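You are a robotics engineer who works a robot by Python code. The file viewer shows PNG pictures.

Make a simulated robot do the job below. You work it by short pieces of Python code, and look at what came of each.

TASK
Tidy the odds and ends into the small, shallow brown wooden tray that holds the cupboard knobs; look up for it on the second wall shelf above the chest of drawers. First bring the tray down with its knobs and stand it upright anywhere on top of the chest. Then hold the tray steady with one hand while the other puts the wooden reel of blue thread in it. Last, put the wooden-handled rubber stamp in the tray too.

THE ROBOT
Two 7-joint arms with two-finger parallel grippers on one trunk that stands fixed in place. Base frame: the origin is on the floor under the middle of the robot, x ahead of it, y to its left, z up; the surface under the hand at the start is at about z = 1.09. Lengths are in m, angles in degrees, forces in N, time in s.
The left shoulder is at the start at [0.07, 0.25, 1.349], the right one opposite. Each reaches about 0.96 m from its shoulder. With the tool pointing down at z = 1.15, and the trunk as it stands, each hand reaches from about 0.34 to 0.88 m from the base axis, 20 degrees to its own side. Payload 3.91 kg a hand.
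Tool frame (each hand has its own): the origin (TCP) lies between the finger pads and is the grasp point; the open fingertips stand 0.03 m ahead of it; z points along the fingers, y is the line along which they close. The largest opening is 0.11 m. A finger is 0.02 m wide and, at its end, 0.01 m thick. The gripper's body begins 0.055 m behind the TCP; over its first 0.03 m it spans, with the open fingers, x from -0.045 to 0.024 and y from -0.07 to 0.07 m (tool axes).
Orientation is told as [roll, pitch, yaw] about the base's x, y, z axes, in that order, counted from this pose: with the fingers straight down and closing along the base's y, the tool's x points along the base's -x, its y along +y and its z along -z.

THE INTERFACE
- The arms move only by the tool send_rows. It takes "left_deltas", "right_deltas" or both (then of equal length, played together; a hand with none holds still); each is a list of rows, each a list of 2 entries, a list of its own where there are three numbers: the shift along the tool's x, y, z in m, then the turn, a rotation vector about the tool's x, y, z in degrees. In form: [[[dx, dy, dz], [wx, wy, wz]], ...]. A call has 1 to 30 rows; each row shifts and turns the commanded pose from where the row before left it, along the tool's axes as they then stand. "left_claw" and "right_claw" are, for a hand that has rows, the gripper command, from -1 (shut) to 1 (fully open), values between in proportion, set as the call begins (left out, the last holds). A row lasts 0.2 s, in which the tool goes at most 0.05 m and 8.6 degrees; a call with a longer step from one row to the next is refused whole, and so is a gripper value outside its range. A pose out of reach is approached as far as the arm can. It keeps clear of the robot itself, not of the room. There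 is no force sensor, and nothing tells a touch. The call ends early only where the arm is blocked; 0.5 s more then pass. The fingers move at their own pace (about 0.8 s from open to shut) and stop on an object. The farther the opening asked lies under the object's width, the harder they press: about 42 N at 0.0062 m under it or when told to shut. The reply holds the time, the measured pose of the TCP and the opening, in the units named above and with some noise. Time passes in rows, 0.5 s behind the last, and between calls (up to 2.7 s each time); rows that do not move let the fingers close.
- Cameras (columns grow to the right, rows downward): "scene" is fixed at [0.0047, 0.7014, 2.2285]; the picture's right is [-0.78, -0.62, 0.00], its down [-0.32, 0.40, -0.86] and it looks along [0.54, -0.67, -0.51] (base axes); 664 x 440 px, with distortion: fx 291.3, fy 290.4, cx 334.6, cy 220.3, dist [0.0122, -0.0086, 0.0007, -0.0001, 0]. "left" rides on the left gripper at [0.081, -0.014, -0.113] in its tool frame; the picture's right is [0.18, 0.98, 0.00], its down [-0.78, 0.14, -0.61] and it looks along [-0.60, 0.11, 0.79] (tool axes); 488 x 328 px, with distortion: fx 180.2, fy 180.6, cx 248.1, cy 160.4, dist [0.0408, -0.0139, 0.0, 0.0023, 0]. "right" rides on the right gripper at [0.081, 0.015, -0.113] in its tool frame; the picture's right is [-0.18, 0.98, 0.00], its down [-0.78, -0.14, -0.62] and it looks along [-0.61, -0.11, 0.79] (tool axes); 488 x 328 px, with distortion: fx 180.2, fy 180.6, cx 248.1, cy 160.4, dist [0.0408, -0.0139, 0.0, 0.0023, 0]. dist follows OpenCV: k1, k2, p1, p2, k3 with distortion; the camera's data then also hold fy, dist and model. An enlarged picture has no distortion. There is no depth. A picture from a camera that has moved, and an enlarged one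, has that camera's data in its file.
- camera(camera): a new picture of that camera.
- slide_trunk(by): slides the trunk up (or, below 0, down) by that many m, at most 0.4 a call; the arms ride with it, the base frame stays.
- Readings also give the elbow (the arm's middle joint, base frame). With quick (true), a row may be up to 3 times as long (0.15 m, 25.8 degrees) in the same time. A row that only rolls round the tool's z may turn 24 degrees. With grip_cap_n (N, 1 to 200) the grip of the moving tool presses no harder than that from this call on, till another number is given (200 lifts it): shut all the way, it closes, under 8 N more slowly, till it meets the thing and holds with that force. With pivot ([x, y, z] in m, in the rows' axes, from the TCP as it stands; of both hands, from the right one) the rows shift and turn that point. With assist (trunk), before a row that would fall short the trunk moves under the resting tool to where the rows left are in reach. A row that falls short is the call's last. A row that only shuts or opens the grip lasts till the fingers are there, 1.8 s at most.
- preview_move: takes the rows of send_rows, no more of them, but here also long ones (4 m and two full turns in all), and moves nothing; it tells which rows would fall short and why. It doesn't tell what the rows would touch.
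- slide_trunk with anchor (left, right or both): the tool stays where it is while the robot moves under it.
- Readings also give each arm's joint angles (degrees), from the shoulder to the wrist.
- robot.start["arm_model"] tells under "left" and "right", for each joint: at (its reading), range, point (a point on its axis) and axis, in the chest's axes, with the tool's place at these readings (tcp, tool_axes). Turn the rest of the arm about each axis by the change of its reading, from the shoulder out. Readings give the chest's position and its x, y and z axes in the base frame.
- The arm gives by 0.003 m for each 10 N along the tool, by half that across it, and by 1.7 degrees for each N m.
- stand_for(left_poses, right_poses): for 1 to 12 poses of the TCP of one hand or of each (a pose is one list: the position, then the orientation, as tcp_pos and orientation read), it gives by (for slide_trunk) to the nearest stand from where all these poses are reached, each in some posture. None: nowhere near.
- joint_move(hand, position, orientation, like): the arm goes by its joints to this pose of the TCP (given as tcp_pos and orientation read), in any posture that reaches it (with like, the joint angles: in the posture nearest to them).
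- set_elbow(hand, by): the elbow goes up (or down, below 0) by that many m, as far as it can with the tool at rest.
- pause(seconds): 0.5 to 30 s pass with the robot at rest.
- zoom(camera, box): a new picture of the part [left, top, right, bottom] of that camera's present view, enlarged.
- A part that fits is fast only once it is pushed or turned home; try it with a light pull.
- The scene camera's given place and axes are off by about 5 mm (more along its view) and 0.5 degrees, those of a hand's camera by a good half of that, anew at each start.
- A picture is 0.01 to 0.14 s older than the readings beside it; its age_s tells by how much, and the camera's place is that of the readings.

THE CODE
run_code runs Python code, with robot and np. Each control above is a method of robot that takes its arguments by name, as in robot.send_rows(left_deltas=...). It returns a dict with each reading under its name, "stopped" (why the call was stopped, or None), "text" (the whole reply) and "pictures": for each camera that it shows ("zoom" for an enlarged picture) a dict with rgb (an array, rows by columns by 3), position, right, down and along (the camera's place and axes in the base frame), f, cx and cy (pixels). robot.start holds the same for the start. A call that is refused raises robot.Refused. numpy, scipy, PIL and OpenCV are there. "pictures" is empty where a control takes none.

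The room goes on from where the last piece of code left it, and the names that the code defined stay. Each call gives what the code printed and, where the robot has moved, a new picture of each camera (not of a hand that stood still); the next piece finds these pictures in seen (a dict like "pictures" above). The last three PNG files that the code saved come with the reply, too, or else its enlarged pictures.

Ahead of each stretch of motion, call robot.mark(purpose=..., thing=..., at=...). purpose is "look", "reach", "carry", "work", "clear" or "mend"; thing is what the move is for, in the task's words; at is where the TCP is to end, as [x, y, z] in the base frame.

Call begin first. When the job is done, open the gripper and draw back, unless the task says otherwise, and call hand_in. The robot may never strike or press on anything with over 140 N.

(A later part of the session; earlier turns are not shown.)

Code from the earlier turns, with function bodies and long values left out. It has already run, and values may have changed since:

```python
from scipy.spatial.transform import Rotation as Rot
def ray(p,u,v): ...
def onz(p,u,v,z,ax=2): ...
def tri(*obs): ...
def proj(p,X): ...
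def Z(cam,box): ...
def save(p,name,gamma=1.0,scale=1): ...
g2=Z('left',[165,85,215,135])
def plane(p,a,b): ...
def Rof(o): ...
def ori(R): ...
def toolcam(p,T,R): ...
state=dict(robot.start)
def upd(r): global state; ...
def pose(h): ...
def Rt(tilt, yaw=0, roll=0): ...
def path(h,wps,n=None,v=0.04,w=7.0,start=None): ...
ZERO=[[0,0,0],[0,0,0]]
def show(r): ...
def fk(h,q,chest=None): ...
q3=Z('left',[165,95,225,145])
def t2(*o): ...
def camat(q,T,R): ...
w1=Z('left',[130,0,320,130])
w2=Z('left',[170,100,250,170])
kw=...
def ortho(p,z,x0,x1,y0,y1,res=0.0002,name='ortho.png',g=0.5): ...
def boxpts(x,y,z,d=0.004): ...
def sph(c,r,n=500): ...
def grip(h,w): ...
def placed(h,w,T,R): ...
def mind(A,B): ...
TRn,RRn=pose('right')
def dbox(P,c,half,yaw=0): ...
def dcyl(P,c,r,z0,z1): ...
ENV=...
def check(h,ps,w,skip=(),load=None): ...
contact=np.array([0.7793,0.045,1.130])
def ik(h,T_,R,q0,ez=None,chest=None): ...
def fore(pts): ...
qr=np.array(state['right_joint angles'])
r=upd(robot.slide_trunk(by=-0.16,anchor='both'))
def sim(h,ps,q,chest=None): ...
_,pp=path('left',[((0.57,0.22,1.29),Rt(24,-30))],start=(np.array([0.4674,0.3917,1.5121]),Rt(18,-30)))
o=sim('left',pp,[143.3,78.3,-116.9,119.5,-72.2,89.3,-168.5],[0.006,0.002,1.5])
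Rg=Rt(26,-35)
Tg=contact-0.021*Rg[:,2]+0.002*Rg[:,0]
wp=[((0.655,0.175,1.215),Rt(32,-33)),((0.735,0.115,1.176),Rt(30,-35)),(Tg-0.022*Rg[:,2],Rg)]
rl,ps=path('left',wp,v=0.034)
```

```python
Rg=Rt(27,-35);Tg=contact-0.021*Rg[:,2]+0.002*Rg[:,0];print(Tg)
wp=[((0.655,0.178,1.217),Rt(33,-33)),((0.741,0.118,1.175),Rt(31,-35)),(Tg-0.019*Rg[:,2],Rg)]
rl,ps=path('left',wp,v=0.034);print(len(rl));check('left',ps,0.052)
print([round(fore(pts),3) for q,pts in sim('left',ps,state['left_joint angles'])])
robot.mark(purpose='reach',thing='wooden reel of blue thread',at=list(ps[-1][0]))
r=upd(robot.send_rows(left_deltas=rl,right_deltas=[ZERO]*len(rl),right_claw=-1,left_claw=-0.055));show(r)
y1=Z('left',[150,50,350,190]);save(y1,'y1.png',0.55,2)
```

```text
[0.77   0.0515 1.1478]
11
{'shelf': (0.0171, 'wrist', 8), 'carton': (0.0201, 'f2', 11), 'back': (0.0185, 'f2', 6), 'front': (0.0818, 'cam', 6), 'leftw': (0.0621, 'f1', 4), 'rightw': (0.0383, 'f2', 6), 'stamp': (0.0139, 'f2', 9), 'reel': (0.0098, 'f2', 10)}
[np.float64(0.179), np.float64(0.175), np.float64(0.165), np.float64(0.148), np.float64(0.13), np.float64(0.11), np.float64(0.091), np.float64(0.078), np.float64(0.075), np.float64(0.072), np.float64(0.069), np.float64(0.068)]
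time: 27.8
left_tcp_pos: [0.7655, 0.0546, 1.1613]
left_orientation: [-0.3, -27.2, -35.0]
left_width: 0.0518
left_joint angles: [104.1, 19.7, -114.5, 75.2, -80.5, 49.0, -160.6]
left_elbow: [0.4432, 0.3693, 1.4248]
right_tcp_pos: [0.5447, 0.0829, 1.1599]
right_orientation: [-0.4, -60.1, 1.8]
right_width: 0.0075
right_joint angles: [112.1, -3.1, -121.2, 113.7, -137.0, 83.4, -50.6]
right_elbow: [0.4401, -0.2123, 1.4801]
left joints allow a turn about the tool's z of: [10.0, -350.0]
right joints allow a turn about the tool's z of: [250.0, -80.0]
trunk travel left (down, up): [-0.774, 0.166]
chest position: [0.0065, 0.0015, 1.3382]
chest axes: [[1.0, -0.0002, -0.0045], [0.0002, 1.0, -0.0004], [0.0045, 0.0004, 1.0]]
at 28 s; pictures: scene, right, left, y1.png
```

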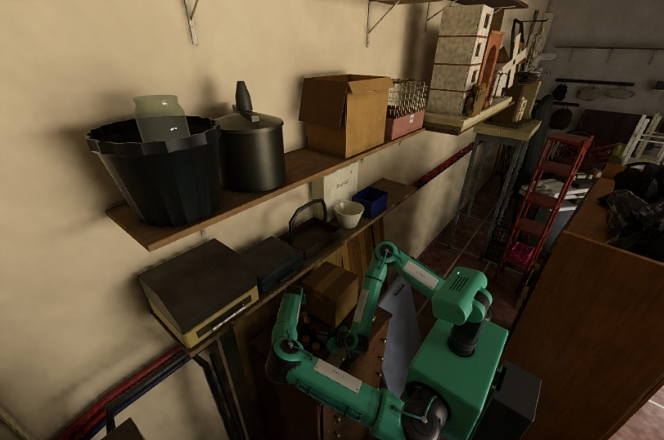

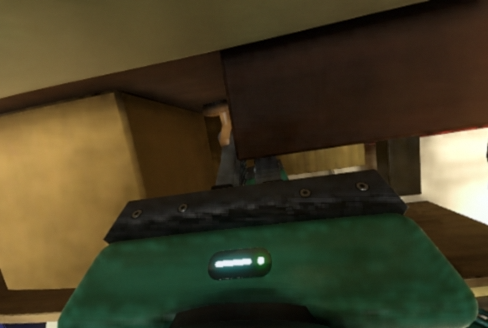

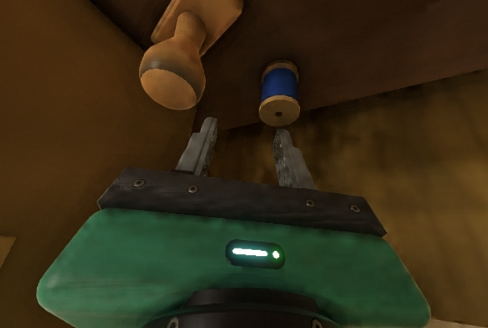

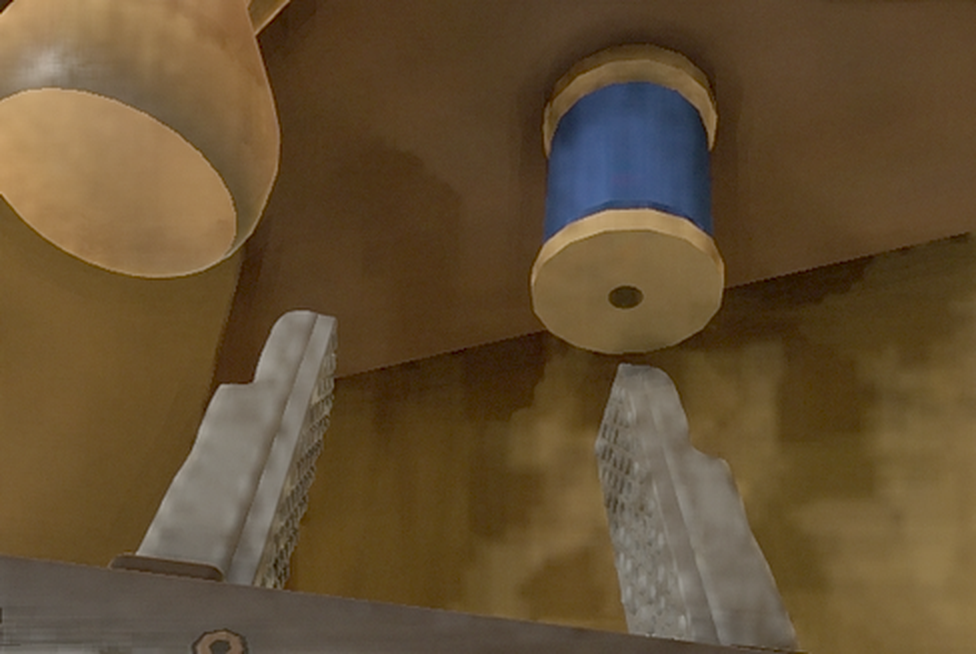

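```python
D_l=seen['left'];Tn,Rn=pose('left')
print({k:v for k,v in y1.items() if k!='rgb'})
print('expected hole px',proj(y1,(0.7793,0.045,1.1325))*2,'stamp top px',proj(y1,(0.6946,0.048,1.162))*2)
print('hole on z',onz(y1,625/2,297/2,1.1325),'base',onz(y1,630/2,113/2,1.092))
print('flange',onz(y1,531/2,290/2,1.1325),onz(y1,723/2,290/2,1.1325))
print('tri',tri((y1,625/2,297/2),(w2,534/2,470/2)))
print('stamp',onz(D_l,170,89,1.162))
for n,p in dict(a=(0.01,0.026,0.03),b=(0.01,-0.026,0.03)).items(): print(n,proj(y1,Tn+Rn@np.array(p))*2)
y2=Z('left',[120,0,270,120]);save(y2,'y2.png',0.55,2)
y3=Z('left',[0,0,488,200]);save(y3,'y3.png',0.55,2)
```

```text
{'position': array([0.6552, 0.1129, 1.2253]), 'right': array([ 0.4355,  0.8961, -0.085 ]), 'down': array([ 0.4184, -0.118 ,  0.9006]), 'along': array([ 0.797 , -0.4278, -0.4264]), 'f': 427.0, 'cx': 240.5, 'cy': 257.5, 'age_s': 0.025}
expected hole px [486.5482 394.4892] stamp top px [127.9531 189.2399]
hole on z [0.7609 0.0788 1.1325] base [0.7594 0.0796 1.092 ]
flange [0.7541 0.0651 1.1325] [0.7645 0.0936 1.1325]
tri (array([0.6982, 0.0994, 1.1886]), [0.0008, 0.0008])
stamp [0.6932 0.0475 1.162 ]
a [632.7986 370.6387]
b [356.3832 325.0976]
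at 28 s; pictures: y2.png, y3.png
```

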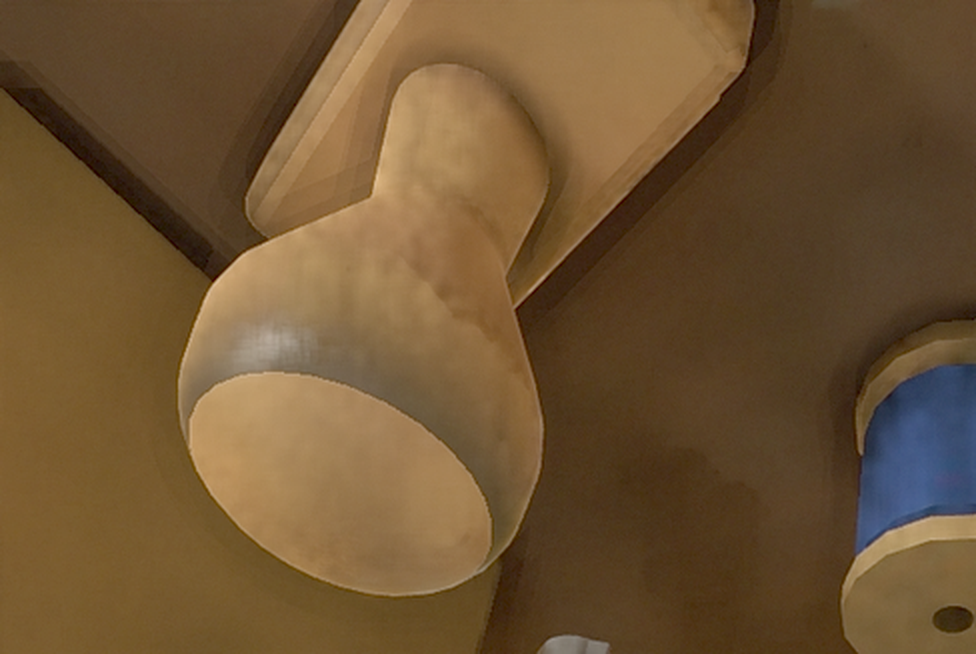

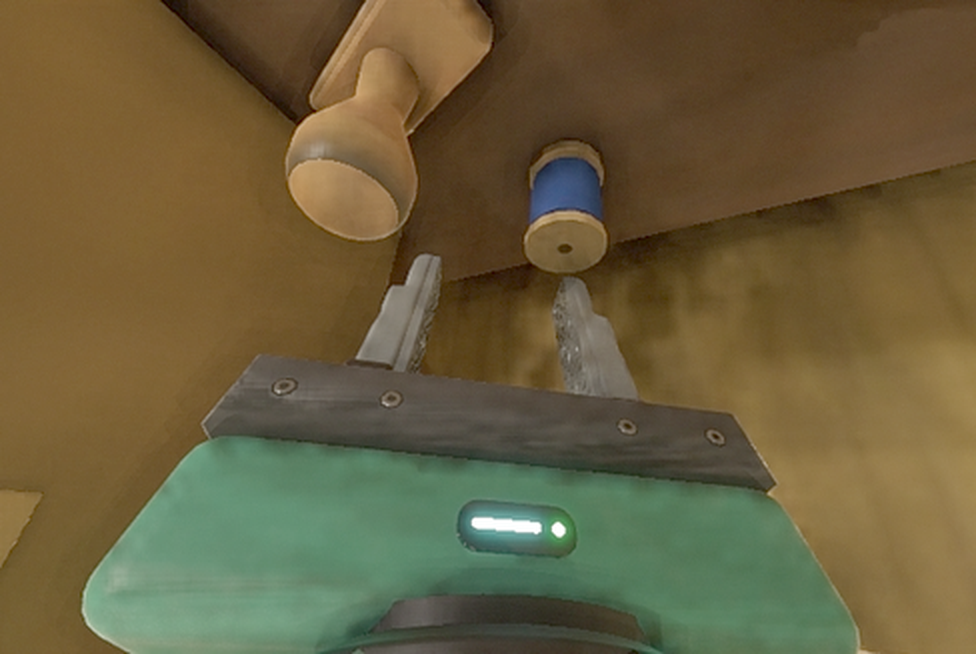

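```python
z1=Z('scene',[250,260,350,370]);save(z1,'z1.png',0.5,1.5)
z2=Z('right',[300,150,488,328]);save(z2,'z2.png',0.45,1.5)
z3=Z('left',[230,50,330,150]);save(z3,'z3.png',0.55,2)
p_,R_,pts=fk('left',state['left_joint angles']);print(p_,pts[3],pts[5],fore(pts))
```

```text
[0.7601 0.0549 1.1645] [0.4452 0.369  1.4232] [0.6895 0.1052 1.3336] 0.0687968083481403
at 28 s; pictures: z1.png, z2.png, z3.png
```

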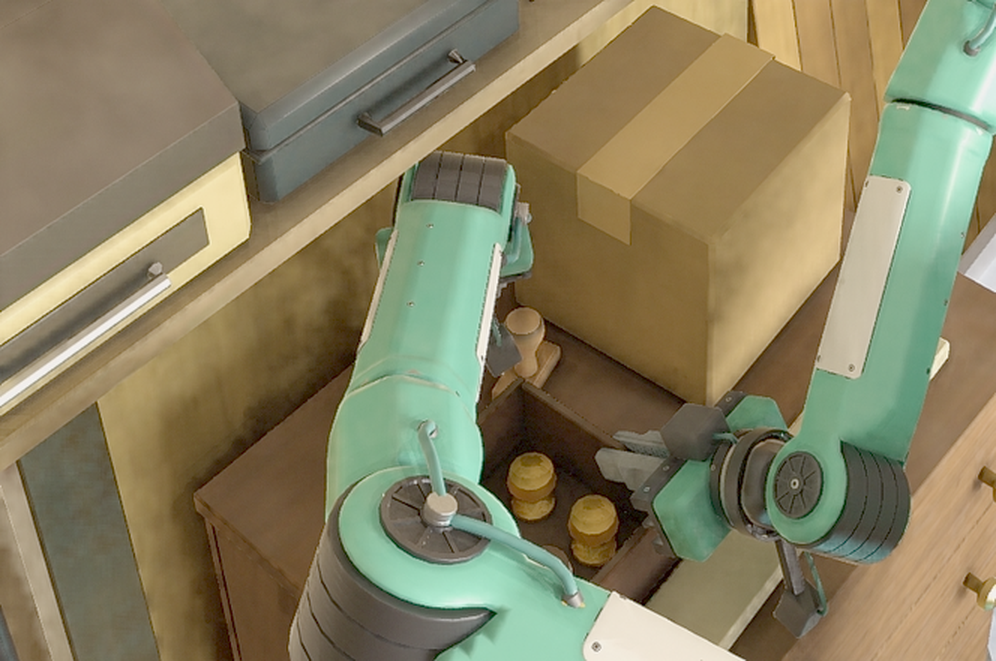

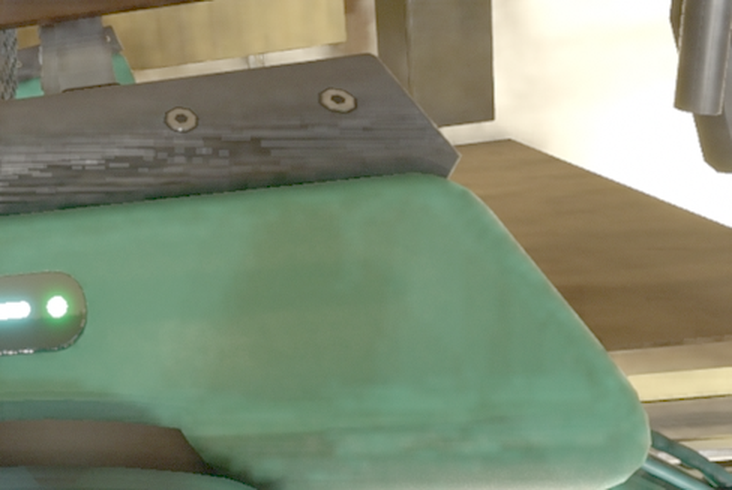

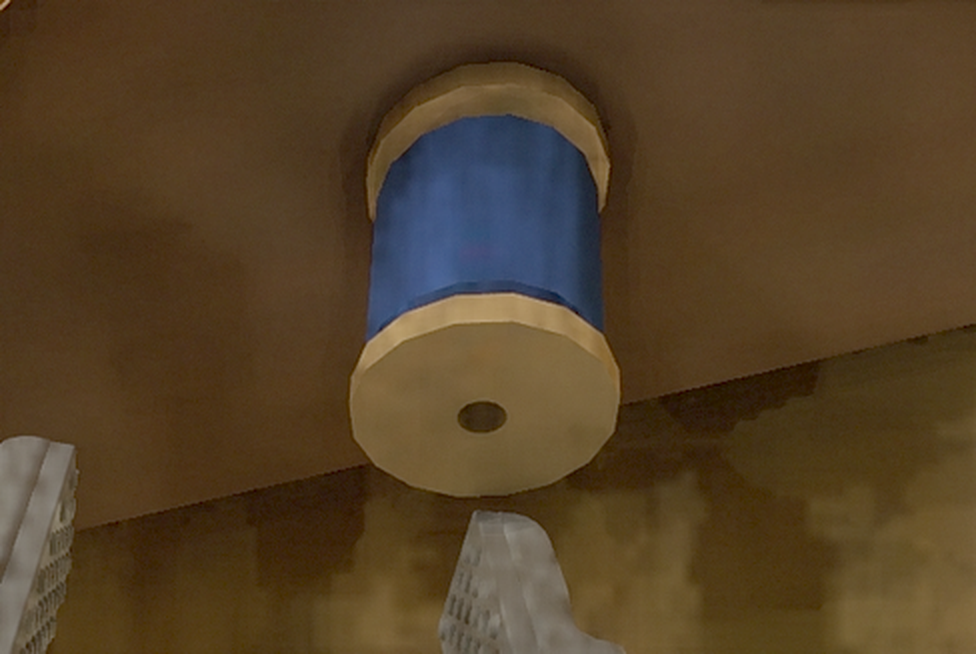

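```python
def fix(p):
    # left camera turned by the offset that the fingertips show
    q=dict(p);Rc=Rot.from_rotvec(np.array(p['down'])*np.radians(0.95)-np.array(p['right'])*np.radians(0.2)).as_matrix()
    for k in('right','down','along'): q[k]=Rc@p[k]
    return q
for n,p in dict(a=(0.01,0.026,0.03),b=(0.01,-0.026,0.03)).items(): print(n,proj(fix(y1),Tn+Rn@np.array(p))*2)
top=onz(fix(z3),482/2,416/2,1.1325);print('reel',top,'base',onz(fix(y1),630/2,113/2,1.092))
print('dia',np.linalg.norm(onz(z3,350/2,410/2,1.1325)-onz(z3,621/2,405/2,1.1325)))
print('stamp top',tri((fix(D_l),170,89),(fix(w2),327/2,379/2),(fix(g2),205,147)), onz(fix(y2),350/2,485/2,1.163))
print('old reel',tri((fix(w2),534/2,470/2),(fix(q3),520/2,533/2),(fix(g2),218,256)))
ENV['reel']=lambda P:dcyl(P,top[:2],0.016,1.09,1.1325)
ENV['stamp']=lambda P:min(dcyl(P,(0.6946,0.0495),0.017,1.09,1.164),dbox(P,(0.694,0.049,1.10),(0.015,0.033,0.01),16))
Rg=Rt(27,-24);contact=np.array([top[0],top[1],1.130]);Tg=contact-0.020*Rg[:,2]+0.002*Rg[:,0];print(Tg)
c_=Rn[:,1];off=(top-Tn)@c_;print(off)
wp=[(Tn+c_*off*0.9+[0,0,0.007],Rt(28,-32)),(Tg-0.016*Rg[:,2]+[0.006,-0.002,0],Rg),(Tg,Rg)]
rl,ps=path('left',wp,v=0.016,w=5);print(len(rl))
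for p in ps: print(p[0],end=' ');check('left',[p],0.05,skip=('front','leftw','rightw','back'))
print([round(float(fore(pts)),3) for q,pts in sim('left',ps,state['left_joint angles'])])
```

```text
a [618.3195 367.98  ]
b [341.7827 321.4755]
reel [0.7621 0.081  1.1325] base [0.7608 0.0819 1.092 ]
dia 0.030503395467595673
stamp top (array([0.6887, 0.0621, 1.1725]), [0.0025, 0.0025, 0.0038]) [0.6942 0.0496 1.163 ]
old reel (array([0.7779, 0.059 , 1.1386]), [0.0047, 0.0031, 0.002])
[0.7522 0.0854 1.1469]
0.019723185101515824
7
[0.7655 0.0546 1.1613] {'shelf': (0.0219, 'wrist', 0), 'carton': (0.0187, 'f2', 0), 'stamp': (0.022, 'f2', 0), 'reel': (0.0056, 'f1', 0)}
[0.7678 0.0565 1.1626] {'shelf': (0.0208, 'wrist', 0), 'carton': (0.0205, 'f2', 0), 'stamp': (0.0238, 'f2', 0), 'reel': (0.0075, 'f1', 0)}
[0.7738 0.0633 1.1667] {'shelf': (0.0175, 'wrist', 0), 'carton': (0.0266, 'f2', 0), 'stamp': (0.0294, 'f2', 0), 'reel': (0.0139, 'f1', 0)}
[0.7721 0.0745 1.1677] {'shelf': (0.0164, 'wrist', 0), 'carton': (0.0365, 'body', 0), 'stamp': (0.0286, 'f2', 0), 'reel': (0.0143, 'f1', 0)}
[0.7612 0.0816 1.1657] {'shelf': (0.0177, 'wrist', 0), 'carton': (0.0421, 'body', 0), 'stamp': (0.0196, 'f2', 0), 'reel': (0.0094, 'f2', 0)}
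[0.7515 0.0863 1.16  ] {'shelf': (0.0232, 'wrist', 0), 'carton': (0.046, 'body', 0), 'stamp': (0.0104, 'f2', 0), 'reel': (0.0084, 'f2', 0)}
[0.7519 0.0858 1.1502] {'shelf': (0.033, 'wrist', 0), 'carton': (0.0454, 'body', 0), 'stamp': (0.0071, 'f2', 0), 'reel': (0.0087, 'f2', 0)}
[0.7522 0.0854 1.1469] {'shelf': (0.0362, 'wrist', 0), 'carton': (0.045, 'body', 0), 'stamp': (0.0061, 'f2', 0), 'reel': (0.009, 'f1', 0)}
[0.07, 0.069, 0.065, 0.065, 0.069, 0.077, 0.085, 0.087]
at 28 s; pictures: none, as the robot has not moved
```

```python
Rg=Rt(27,-18);Tg=contact-0.020*Rg[:,2]+0.001*Rg[:,0];print(Tg)
wp=[(Tn+c_*off*0.9+[0,0,0.008],Rt(28,-30)),(Tg-0.018*Rg[:,2]+[0.008,-0.002,0],Rg),(Tg,Rg)]
rl,ps=path('left',wp,v=0.016,w=5);print(len(rl))
check('left',ps,0.045)
robot.mark(purpose='mend',thing='wooden reel of blue thread',at=list(Tg))
r=upd(robot.send_rows(left_deltas=rl,left_claw=-0.18));show(r)
y1=Z('left',[170,60,320,180]);save(y1,'y1.png',0.55,2)
```

```text
[0.7526 0.084  1.1474]
7
{'shelf': (0.0153, 'wrist', 3), 'carton': (0.0202, 'body', 0), 'back': (0.0349, 'cam', 7), 'front': (0.095, 'cam', 7), 'leftw': (0.1317, 'body', 7), 'rightw': (0.0319, 'cam', 7), 'stamp': (0.0094, 'f2', 7), 'reel': (0.0052, 'f1', 0)}
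time: 29.5
left_tcp_pos: [0.7496, 0.0827, 1.15]
left_orientation: [0.1, -27.0, -18.1]
left_width: 0.0451
left_joint angles: [107.6, 20.6, -120.6, 81.7, -89.5, 48.7, -134.5]
left_elbow: [0.4359, 0.3722, 1.4437]
right_tcp_pos: [0.5443, 0.0828, 1.1598]
right_orientation: [-0.3, -60.0, 1.7]
right_width: 0.0075
right_joint angles: [112.1, -3.1, -121.1, 113.7, -136.8, 83.4, -50.7]
right_elbow: [0.4401, -0.2123, 1.4801]
left joints allow a turn about the tool's z of: [30.0, -310.0]
trunk travel left (down, up): [-0.774, 0.166]
chest position: [0.0062, 0.0015, 1.3381]
chest axes: [[1.0, 0.0, -0.0043], [0.0, 1.0, -0.0004], [0.0043, 0.0004, 1.0]]
at 30 s; pictures: scene, left, y1.png
```

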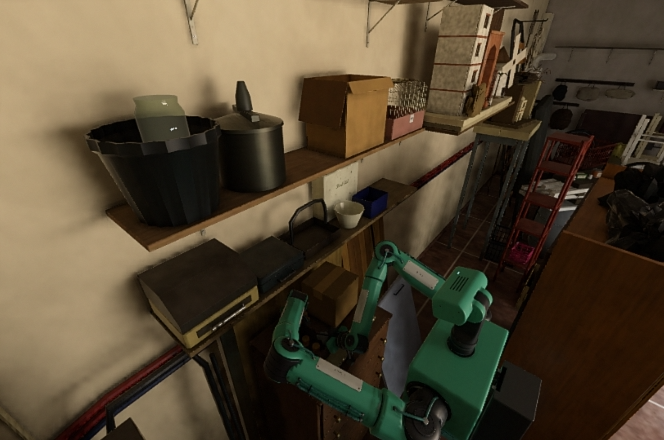

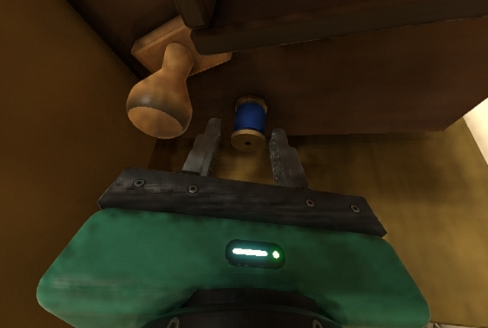

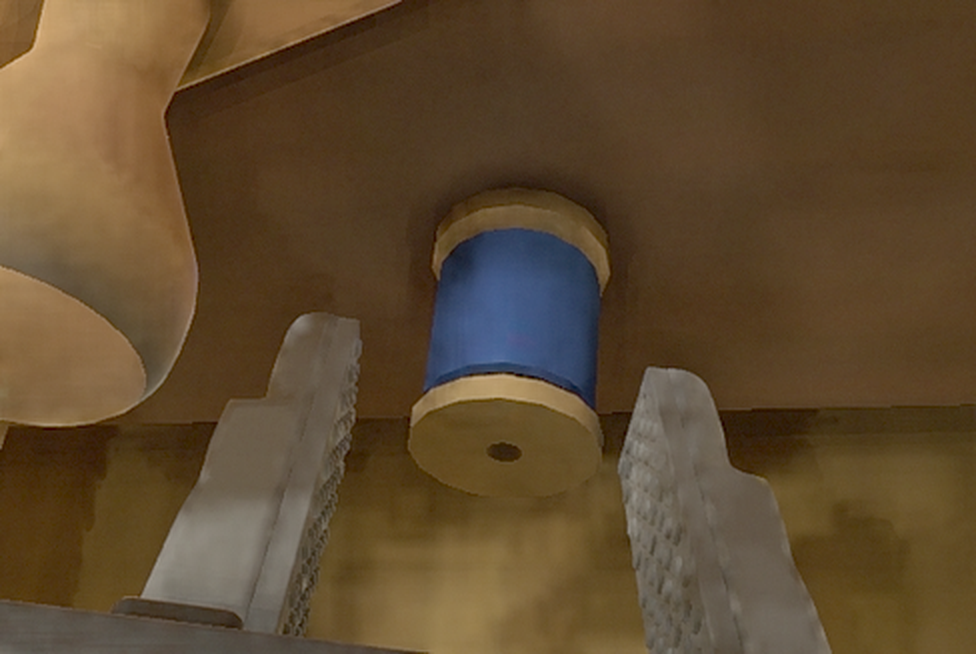

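```python
Tn,Rn=pose('left')
top2=onz(fix(y1),504/2,451/2,1.1325);print(top2,'tool',Rn.T@(top2-[0,0,0.0025]-Tn))
print(tri((fix(y1),504/2,451/2),(fix(z3),482/2,416/2)))
print('dia',np.linalg.norm(onz(y1,408/2,445/2,1.1325)-onz(y1,603/2,455/2,1.1325)), 'base',onz(fix(y1),521/2,258/2,1.092),np.linalg.norm(onz(y1,432/2,255/2,1.094)-onz(y1,611/2,272/2,1.094)))
```

```text
[0.7593 0.0818 1.1325] tool [0.0006 0.0021 0.0221]
(array([0.7668, 0.08  , 1.1282]), [0.0005, 0.0005])
dia 0.029998937626198312 base [0.7619 0.0815 1.092 ] 0.030872029424056254
at 30 s; pictures: none, as the robot has not moved
```

```python
robot.mark(purpose='reach',thing='wooden reel of blue thread',at=list(Tn+Rn@np.array([0,0.002,0.0035])))
r=upd(robot.send_rows(left_deltas=[[[0,0.002,0.0035],[0,0,0]],ZERO,ZERO,ZERO],left_claw=-1,grip_cap_n=18));show(r)
y4=Z('left',[170,60,320,180]);save(y4,'y4.png',0.55,2)
```

```text
time: 30.7
left_tcp_pos: [0.7534, 0.0836, 1.1457]
left_orientation: [0.2, -26.8, -18.2]
left_width: 0.0303
left_joint angles: [107.8, 20.3, -121.5, 81.0, -88.3, 48.0, -135.4]
left_elbow: [0.4368, 0.3739, 1.4446]
right_tcp_pos: [0.5442, 0.0828, 1.1598]
right_orientation: [-0.3, -60.0, 1.7]
right_width: 0.0075
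right_joint angles: [112.1, -3.1, -121.1, 113.7, -136.8, 83.5, -50.6]
right_elbow: [0.4423, -0.2129, 1.4832]
left joints allow a turn about the tool's z of: [30.0, -310.0]
trunk travel left (down, up): [-0.774, 0.166]
chest position: [0.0062, 0.0016, 1.3384]
chest axes: [[1.0, 0.0, -0.0043], [0.0, 1.0, -0.0005], [0.0043, 0.0005, 1.0]]
at 31 s; pictures: scene, left, y4.png
```

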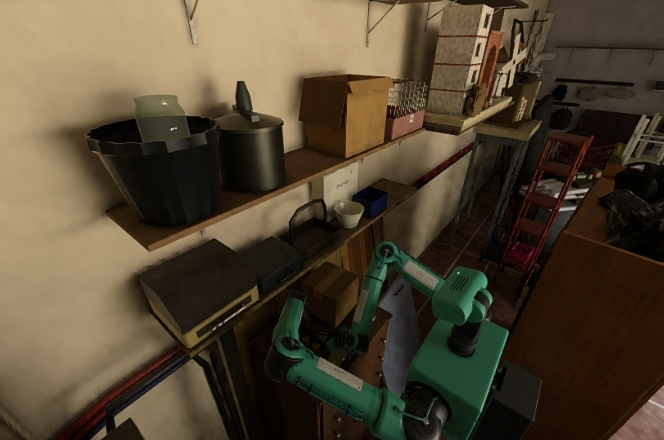

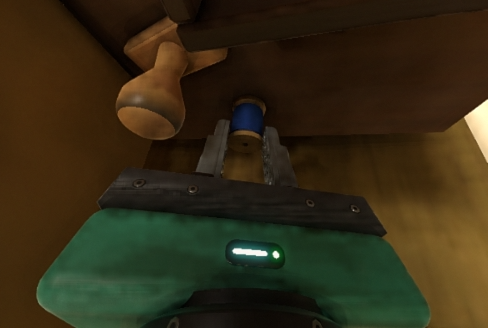

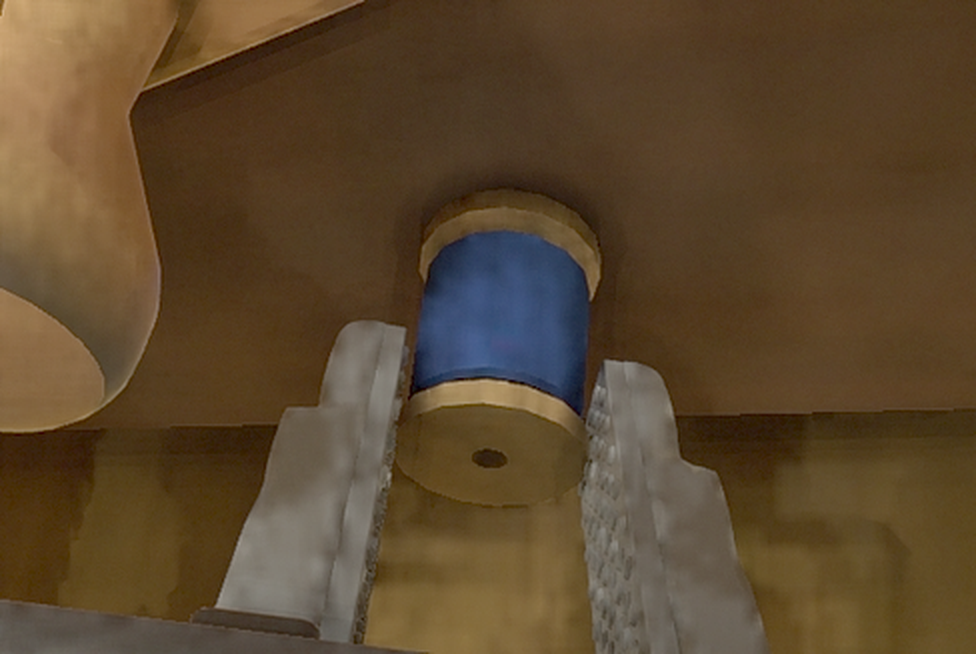

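```python
Tn,Rn=pose('left')
rt=onz(fix(y4),489/2,458/2,1.1318);rb=np.array([rt[0]+0.001,rt[1],1.090]);print(rt,onz(fix(y4),510/2,259/2,1.092))
reel_top=Rn.T@(rt-Tn);reel_bot=Rn.T@(rb-Tn);print(reel_top,reel_bot)
ang=np.linspace(0,2*np.pi,24)
load=np.concatenate([(np.c_[0.016*np.cos(ang),0.016*np.sin(ang),0*ang]+rb+[0,0,z]-Tn)@Rn for z in(0,0.02,0.04)])
Rp=Rt(26.8,-4);hole=np.array([0.579,0.198,1.098]);Tp=hole-Rp@reel_bot;print('put',Tp)
wp=[((0.748,0.112,1.168),Rt(31,-18)),((0.72,0.17,1.208),Rt(36,-15)),((0.675,0.195,1.245),Rt(35,-11)),((0.61,0.2,1.243),Rt(30,-6)),(Tp+[0,0,0.058],Rp)]
rl,ps=path('left',wp,v=0.03,w=6);print(len(rl))
check('left',ps[1:],0.03,skip=('reel',),load=load)
TRn,RRn=pose('right');RG=placed('right',0.008,TRn,RRn)
print([mind(placed('left',0.03,*p),RG) for p in ps[-4:]],mind(placed('left',0.04,Tp,Rp),RG))
print([round(float(fore(pts)),3) for q,pts in sim('left',ps,state['left_joint angles'])])
print(robot.preview_move(left_deltas=rl)['text'])
```

```text
[0.7617 0.0828 1.1318] [0.762  0.0832 1.092 ]
[-0.001   0.0018  0.0161] [0.017  0.002  0.0538]
put [0.5698 0.1967 1.1537]
12
{'shelf': (0.0221, 'wrist', 2), 'carton': (0.0463, 'body', 0), 'back': (0.0287, 'load', 7), 'front': (0.0487, 'load', 11), 'leftw': (0.0441, 'f1', 11), 'rightw': (0.0353, 'cam', 0), 'stamp': (0.0168, 'f2', 0)}
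[(0.0711, 'cam', 'body'), (0.0627, 'cam', 'wrist'), (0.0499, 'cam', 'wrist'), (0.0435, 'body', 'body')] (0.0096, 'body', 'body')
[0.088, 0.086, 0.083, 0.08, 0.081, 0.085, 0.093, 0.113, 0.138, 0.16, 0.182, 0.195, 0.199]
every row is in reach
at 31 s; pictures: scene
```

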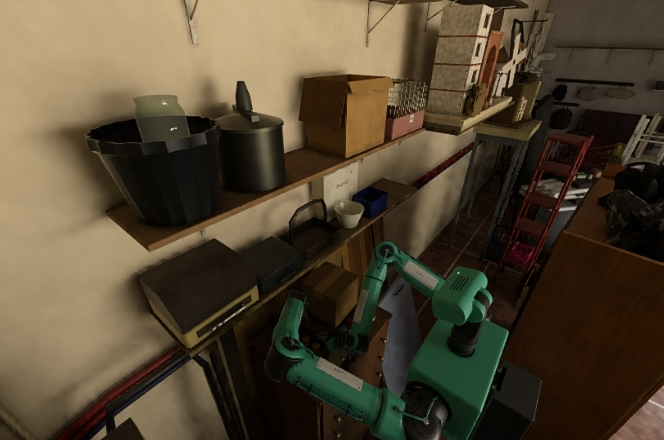

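```python
Rp=Rt(26.8,-12);Tp=hole-Rp@reel_bot;print('put',Tp,mind(placed('left',0.04,Tp+[0,0,0.004],Rp),RG))
wp=[((0.748,0.112,1.168),Rt(31,-18)),((0.72,0.17,1.208),Rt(36,-16)),((0.675,0.195,1.245),Rt(35,-14)),((0.61,0.2,1.243),Rt(30,-12)),(Tp+[0,0,0.058],Rp)]
rl,ps=path('left',wp,v=0.03,w=6)
robot.mark(purpose='carry',thing='wooden reel of blue thread',at=list(ps[-1][0]))
r=upd(robot.send_rows(left_deltas=rl));show(r)
e1=Z('left',[140,0,380,170]);save(e1,'e1.png',0.5,2.2)
e2=Z('scene',[275,310,345,380]);save(e2,'e2.png',0.5,1.5)
```

```text
put [0.5697 0.198  1.1537] (0.0177, 'body', 'body')
time: 33.6
left_tcp_pos: [0.5684, 0.199, 1.2101]
left_orientation: [-0.1, -26.9, -11.9]
left_width: 0.0303
left_joint angles: [123.9, 46.7, -123.8, 121.3, -99.4, 58.0, -115.7]
left_elbow: [0.3151, 0.53, 1.4892]
right_tcp_pos: [0.545, 0.0826, 1.1603]
right_orientation: [-0.4, -60.0, 1.7]
right_width: 0.0075
right_joint angles: [111.8, -3.2, -121.4, 113.5, -137.1, 83.4, -50.5]
right_elbow: [0.4433, -0.2098, 1.4794]
left joints allow a turn about the tool's z of: [50.0, -290.0]
trunk travel left (down, up): [-0.774, 0.166]
chest position: [0.006, 0.001, 1.3411]
chest axes: [[1.0, 0.0001, -0.0036], [-0.0001, 1.0, -0.0009], [0.0036, 0.0009, 1.0]]
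at 34 s; pictures: scene, left, e1.png, e2.png
```

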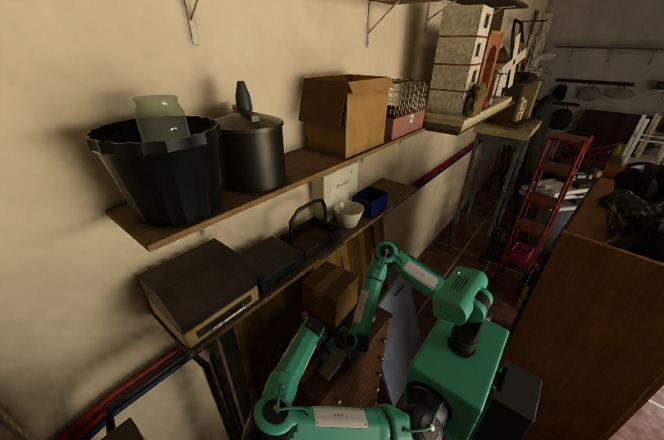

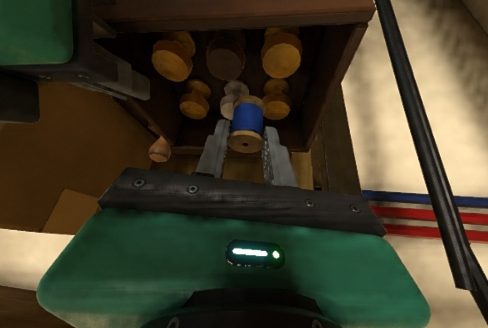

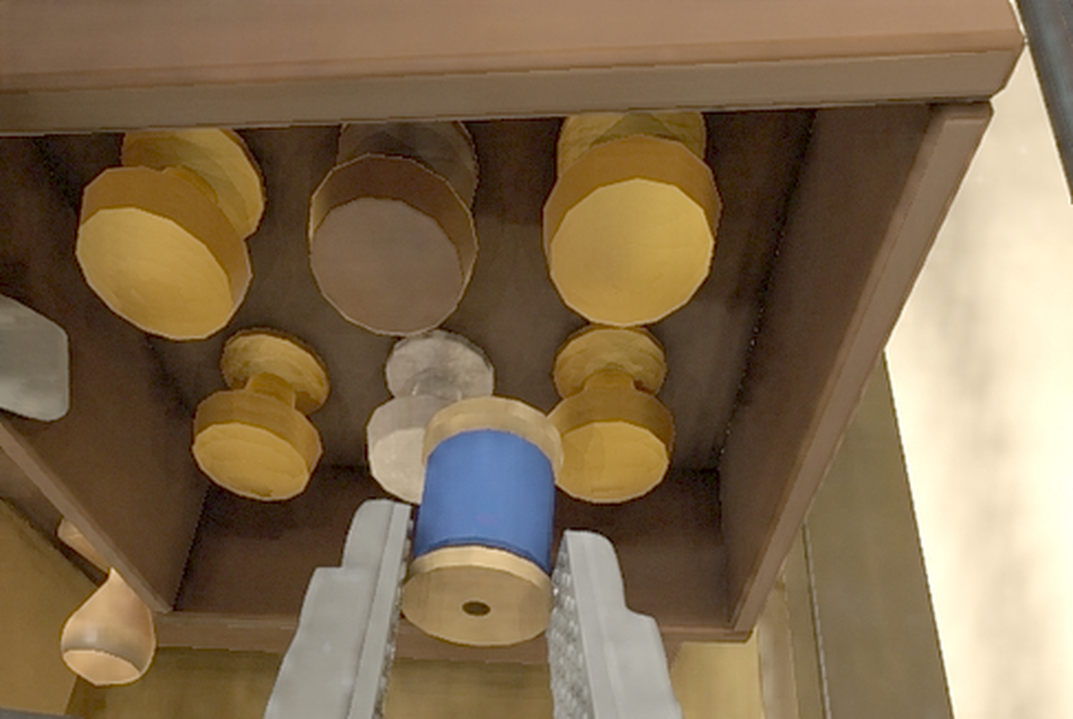

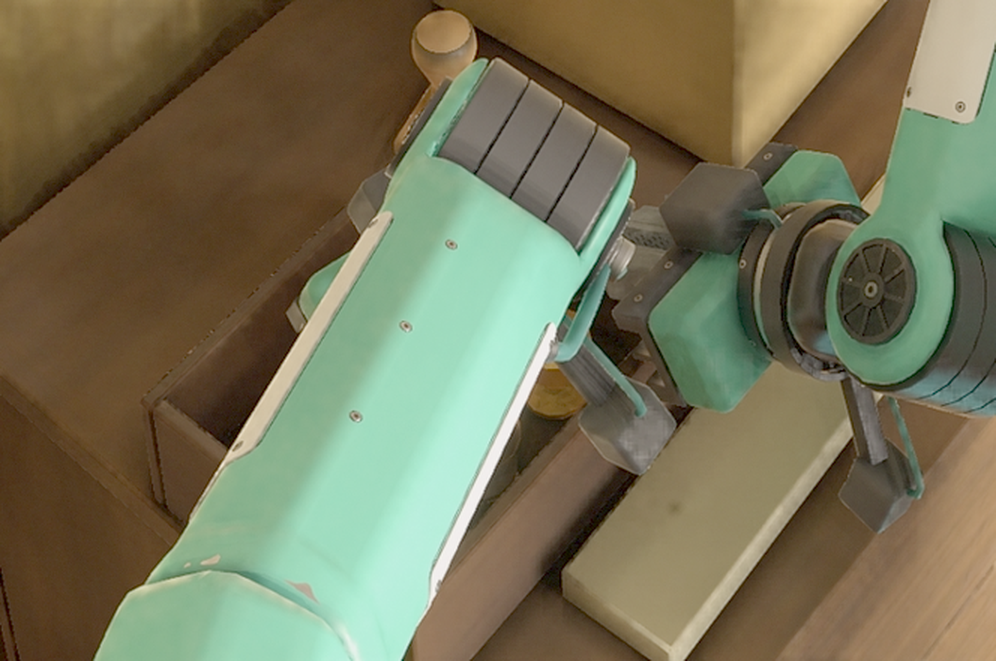

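```python
Tn,Rn=pose('left');E1=fix(e1);s=2.2
ortho(E1,1.135,0.50,0.67,0.07,0.28,name='or2.png')
print('reel bottom now',Tn+Rn@reel_bot,'px',proj(E1,Tn+Rn@reel_bot)*s,'top px',proj(E1,Tn+Rn@reel_top)*s)
tops=dict(A=(154,273),B=(388,265),C=(632,252),D=(252,459),F=(609,460));bases=dict(D=(275,372),E=(440,375),F=(610,368))
for k,uv in tops.items(): print(k,onz(E1,uv[0]/s,uv[1]/s,1.135), tri((e1,uv[0]/s,uv[1]/s),(w1,kw[k][0][0]/2.4,kw[k][0][1]/2.4)))
for k,uv in bases.items(): print('base',k,onz(E1,uv[0]/s,uv[1]/s,1.100))
print('rim',[onz(E1,u/s,v/s,1.159) for u,v in((1021,47),(748,640),(160,620))])
print('floor corners',[onz(E1,u/s,v/s,1.098) for u,v in((720,470),(212,465))],'inner rim corners',[onz(E1,u/s,v/s,1.159) for u,v in((728,626),(174,610))])
```

```text
reel bottom now [0.5778 0.1989 1.1544] px [498.0236 439.6364] top px [483.6386 600.2766]
A [0.5533 0.1264 1.135 ] (array([0.5562, 0.1201, 1.1293]), [0.0, 0.0])
B [0.5504 0.1761 1.135 ] (array([0.5535, 0.1721, 1.1296]), [0.0, 0.0])
C [0.5466 0.2242 1.135 ] (array([0.548 , 0.2217, 1.1327]), [0.0001, 0.0001])
D [0.6097 0.1295 1.135 ] (array([0.6154, 0.1222, 1.1288]), [0.0, 0.0])
F [0.6051 0.2259 1.135 ] (array([0.6087, 0.2227, 1.1312]), [0.0001, 0.0001])
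base D [0.6121 0.1284 1.1   ]
base E [0.6115 0.1775 1.1   ]
base F [0.6072 0.2261 1.1   ]
rim [array([0.501 , 0.2658, 1.159 ]), array([0.6542, 0.2726, 1.159 ]), array([0.6598, 0.0886, 1.159 ])]
floor corners [array([0.6501, 0.2665, 1.098 ]), array([0.6568, 0.0927, 1.098 ])] inner rim corners [array([0.6465, 0.2648, 1.159 ]), array([0.6529, 0.0961, 1.159 ])]
at 34 s; pictures: or2.png
```

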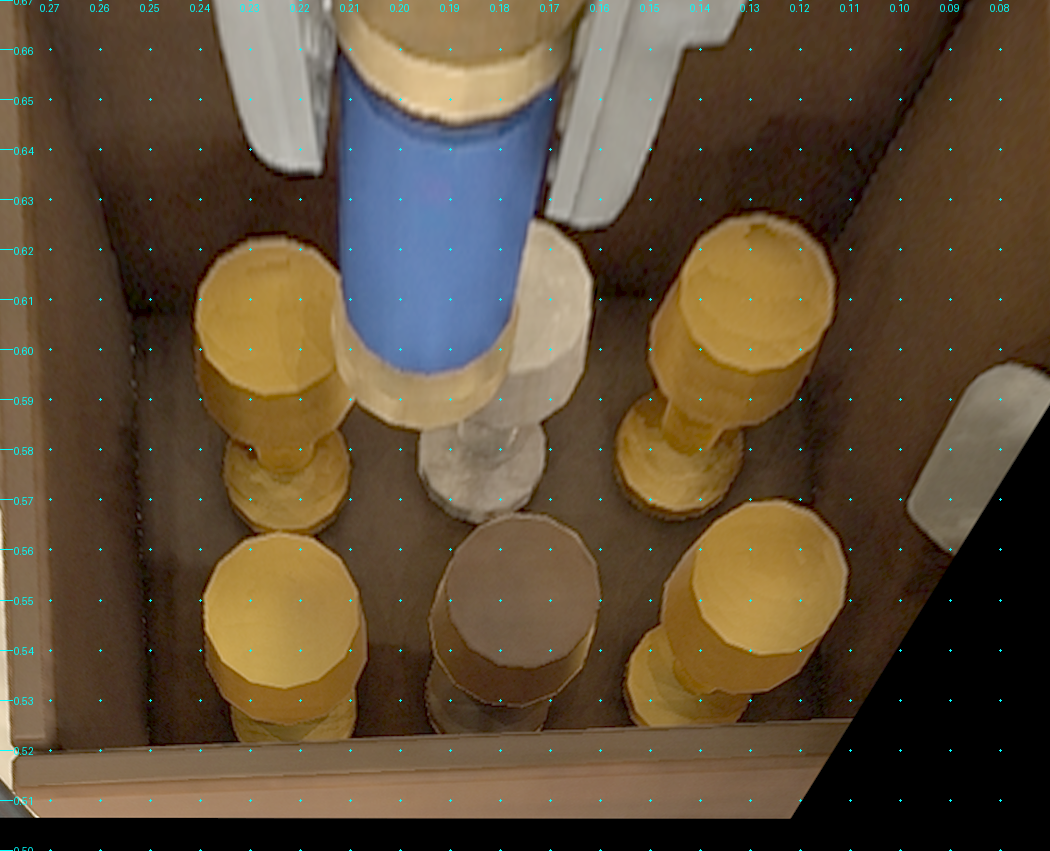

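```python
tgt=Tn+np.array([0.0014,0.0015,-0.051])
rl,ps=path('left',[(Tn+[0.0014,0.0015,-0.015],None),(tgt,None)],n=6)
robot.mark(purpose='carry',thing='wooden reel of blue thread',at=list(tgt))
r=upd(robot.send_rows(left_deltas=rl));show(r)
e3=Z('left',[140,40,360,190]);save(e3,'e3.png',0.5,2.2)
```

```text
time: 35.2
left_tcp_pos: [0.569, 0.2019, 1.1602]
left_orientation: [-0.1, -26.9, -11.9]
left_width: 0.0303
left_joint angles: [118.3, 46.4, -125.5, 121.6, -107.2, 55.3, -111.8]
left_elbow: [0.3276, 0.5264, 1.4647]
right_tcp_pos: [0.5451, 0.0826, 1.1603]
right_orientation: [-0.4, -60.0, 1.7]
right_width: 0.0075
right_joint angles: [111.8, -3.2, -121.3, 113.5, -137.0, 83.4, -50.5]
right_elbow: [0.4433, -0.2098, 1.4794]
left joints allow a turn about the tool's z of: [60.0, -290.0]
trunk travel left (down, up): [-0.774, 0.166]
chest position: [0.0061, 0.0011, 1.3411]
chest axes: [[1.0, 0.0, -0.0037], [0.0, 1.0, -0.001], [0.0037, 0.001, 1.0]]
at 35 s; pictures: scene, left, e3.png
```

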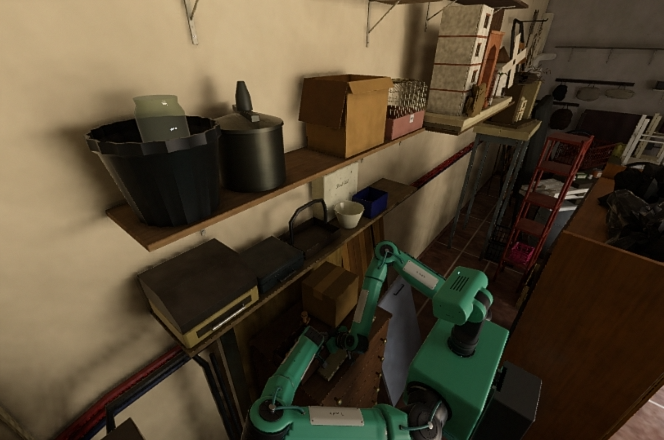

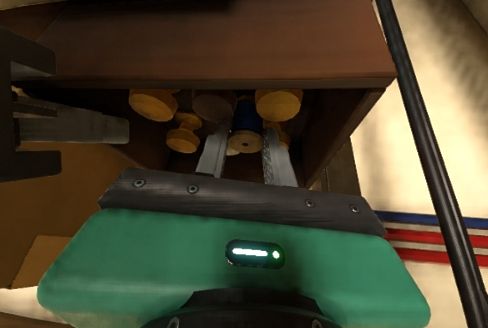

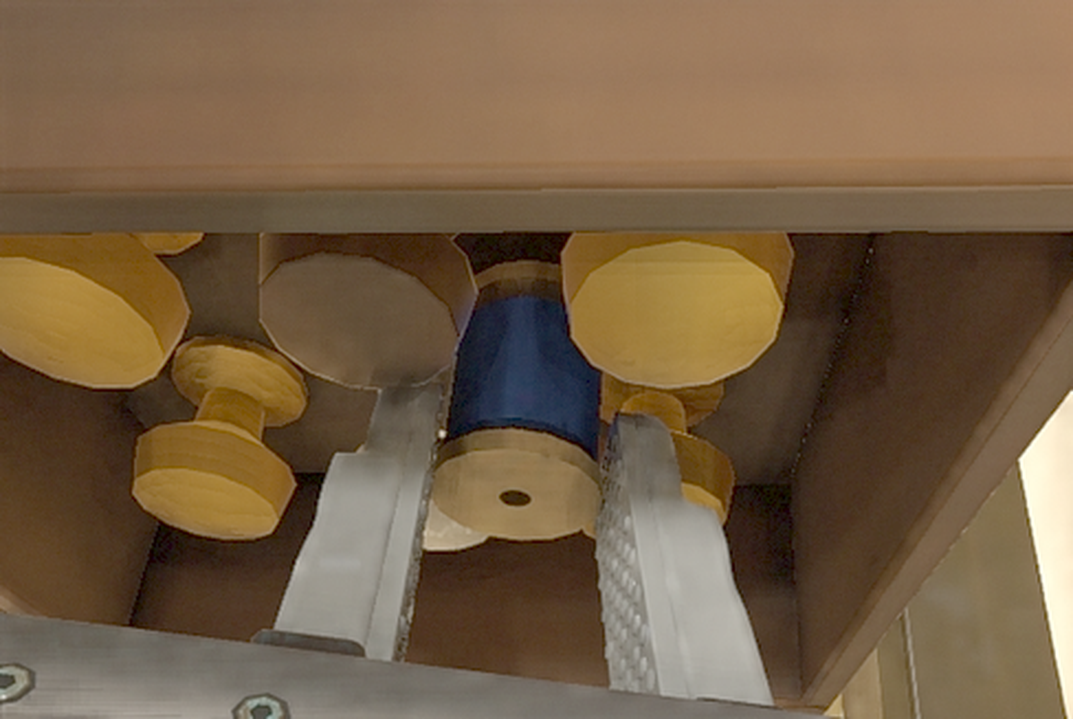

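```python
Tn,Rn=pose('left')
bulb=np.array([0.6945,0.049,1.152]);Rs=Rt(30,-25);Ts=bulb-0.017*Rs[:,2];print(Ts)
ENV.pop('reel',None)
pre=Ts-0.04*Rs[:,2]+[0,0,0.008]
rl,ps=path('left',[(Tn+[-0.002,0.002,0.035],None),((0.59,0.185,1.222),Rt(28,-16)),(pre,Rs)],v=0.028,w=6)
check('left',ps,0.04);print([mind(placed('left',0.04,*p),RG)[0] for p in ps],len(rl))
rows=[ZERO]*3+rl
print(robot.preview_move(left_deltas=rows)['text'])
robot.mark(purpose='clear',thing='wooden reel of blue thread',at=list(Tn))
r=upd(robot.send_rows(left_deltas=[ZERO],left_claw=-0.29));print(r['left_width'],r['right_width'],r['time'])
robot.mark(purpose='reach',thing='wooden-handled rubber stamp',at=list(pre))
r=upd(robot.send_rows(left_deltas=rl));show(r)
f1=Z('left',[130,0,400,180]);save(f1,'f1.png',0.5,2.2)
f2=Z('scene',[275,300,355,380]);save(f2,'f2.png',0.5,1.5)
```

```text
[0.6868 0.0526 1.1667]
{'shelf': (0.047, 'wrist', 11), 'carton': (0.0286, 'body', 11), 'back': (0.0253, 'f1', 9), 'front': (0.0312, 'f2', 0), 'leftw': (0.0212, 'f1', 1), 'rightw': (0.0264, 'f2', 8), 'stamp': (0.019, 'f1', 11)}
[0.0214, 0.0221, 0.0273, 0.0422, 0.0557, 0.0521, 0.0465, 0.0422, 0.0385, 0.0285, 0.0238, 0.0235] 11
every row is in reach
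0.0393 0.0075 36.2
time: 38.9
left_tcp_pos: [0.6693, 0.0591, 1.21]
left_orientation: [0.0, -30.1, -25.2]
left_width: 0.0393
left_joint angles: [114.4, 26.1, -116.8, 99.0, -94.5, 51.0, -128.5]
left_elbow: [0.407, 0.4094, 1.4829]
right_tcp_pos: [0.545, 0.0826, 1.1602]
right_orientation: [-0.4, -60.2, 1.7]
right_width: 0.0075
right_joint angles: [111.9, -3.3, -121.3, 113.6, -137.1, 83.6, -50.4]
right_elbow: [0.4447, -0.2121, 1.4793]
left joints allow a turn about the tool's z of: [40.0, -300.0]
trunk travel left (down, up): [-0.774, 0.166]
chest position: [0.0065, 0.0009, 1.3406]
chest axes: [[1.0, 0.0, -0.004], [0.0, 1.0, -0.0008], [0.004, 0.0008, 1.0]]
at 39 s; pictures: scene, left, f1.png, f2.png
```

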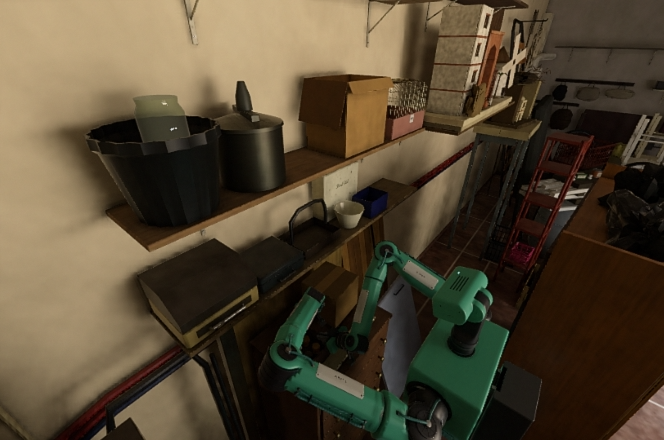

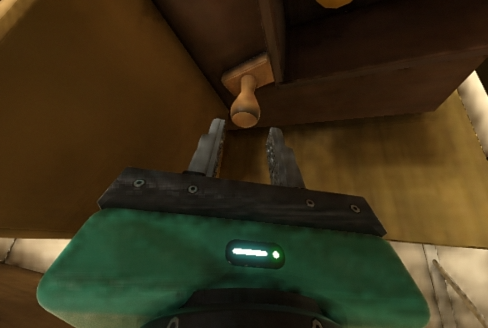

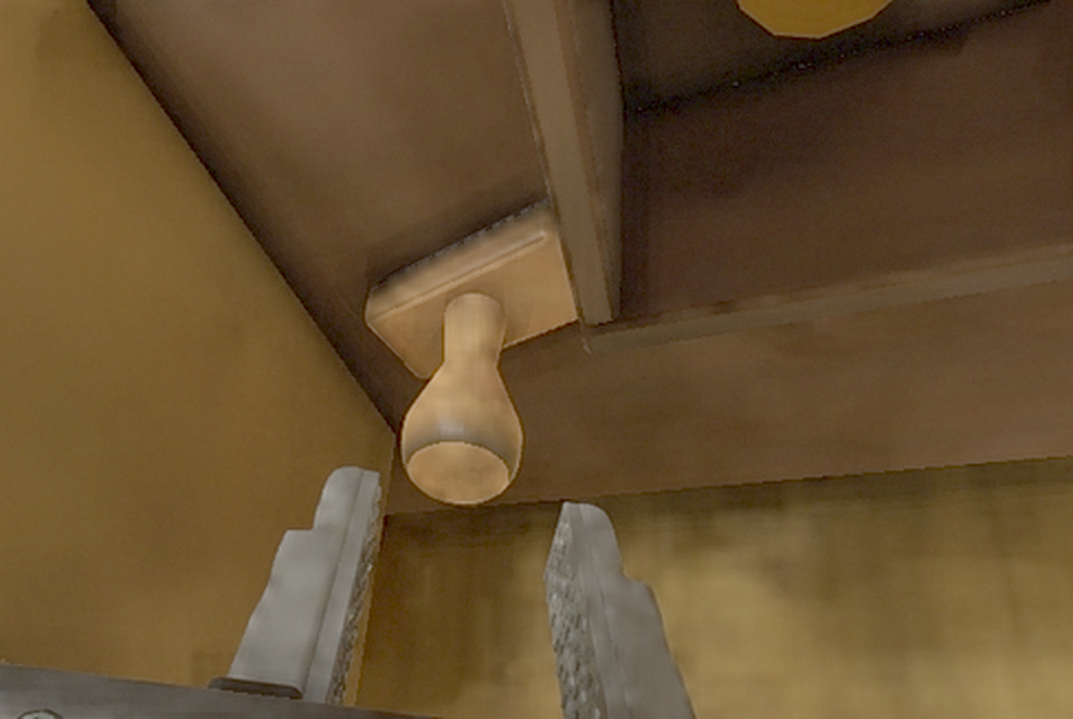

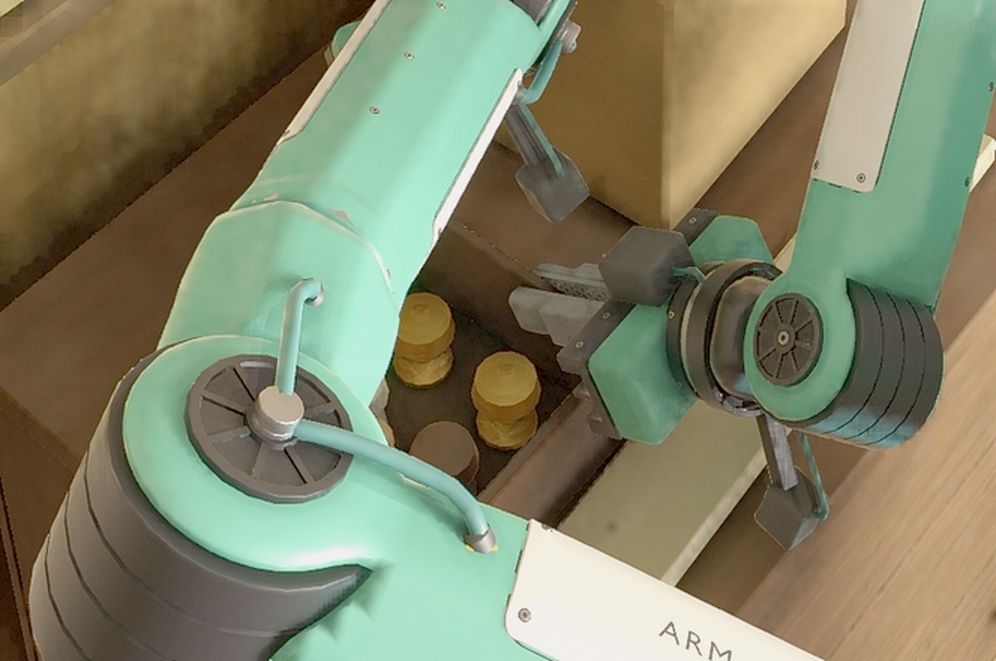

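```python
Tn,Rn=pose('left');F1=fix(f1);s=2.2
print('top',onz(F1,457/s,473/s,1.163),'tri',tri((F1,457/s,473/s),(fix(y2),350/2,485/2)))
print('bulb w',np.linalg.norm(onz(F1,400/s,445/s,1.153)-onz(F1,524/s,445/s,1.153)),onz(F1,462/s,443/s,1.153))
print('neck',onz(F1,475/s,315/s,1.108))
ortho(F1,1.107,0.65,0.75,0.0,0.11,res=0.00015,name='or3.png')
ortho(fix(g2),1.107,0.65,0.75,0.0,0.11,res=0.00015,name='or4.png')
```

```text
top [0.6915 0.0476 1.163 ] tri (array([0.6965, 0.0458, 1.1593]), [0.0, 0.0])
bulb w 0.03185038188894267 [0.6928 0.0476 1.153 ]
neck [0.6948 0.0467 1.108 ]
at 39 s; pictures: or3.png, or4.png
```

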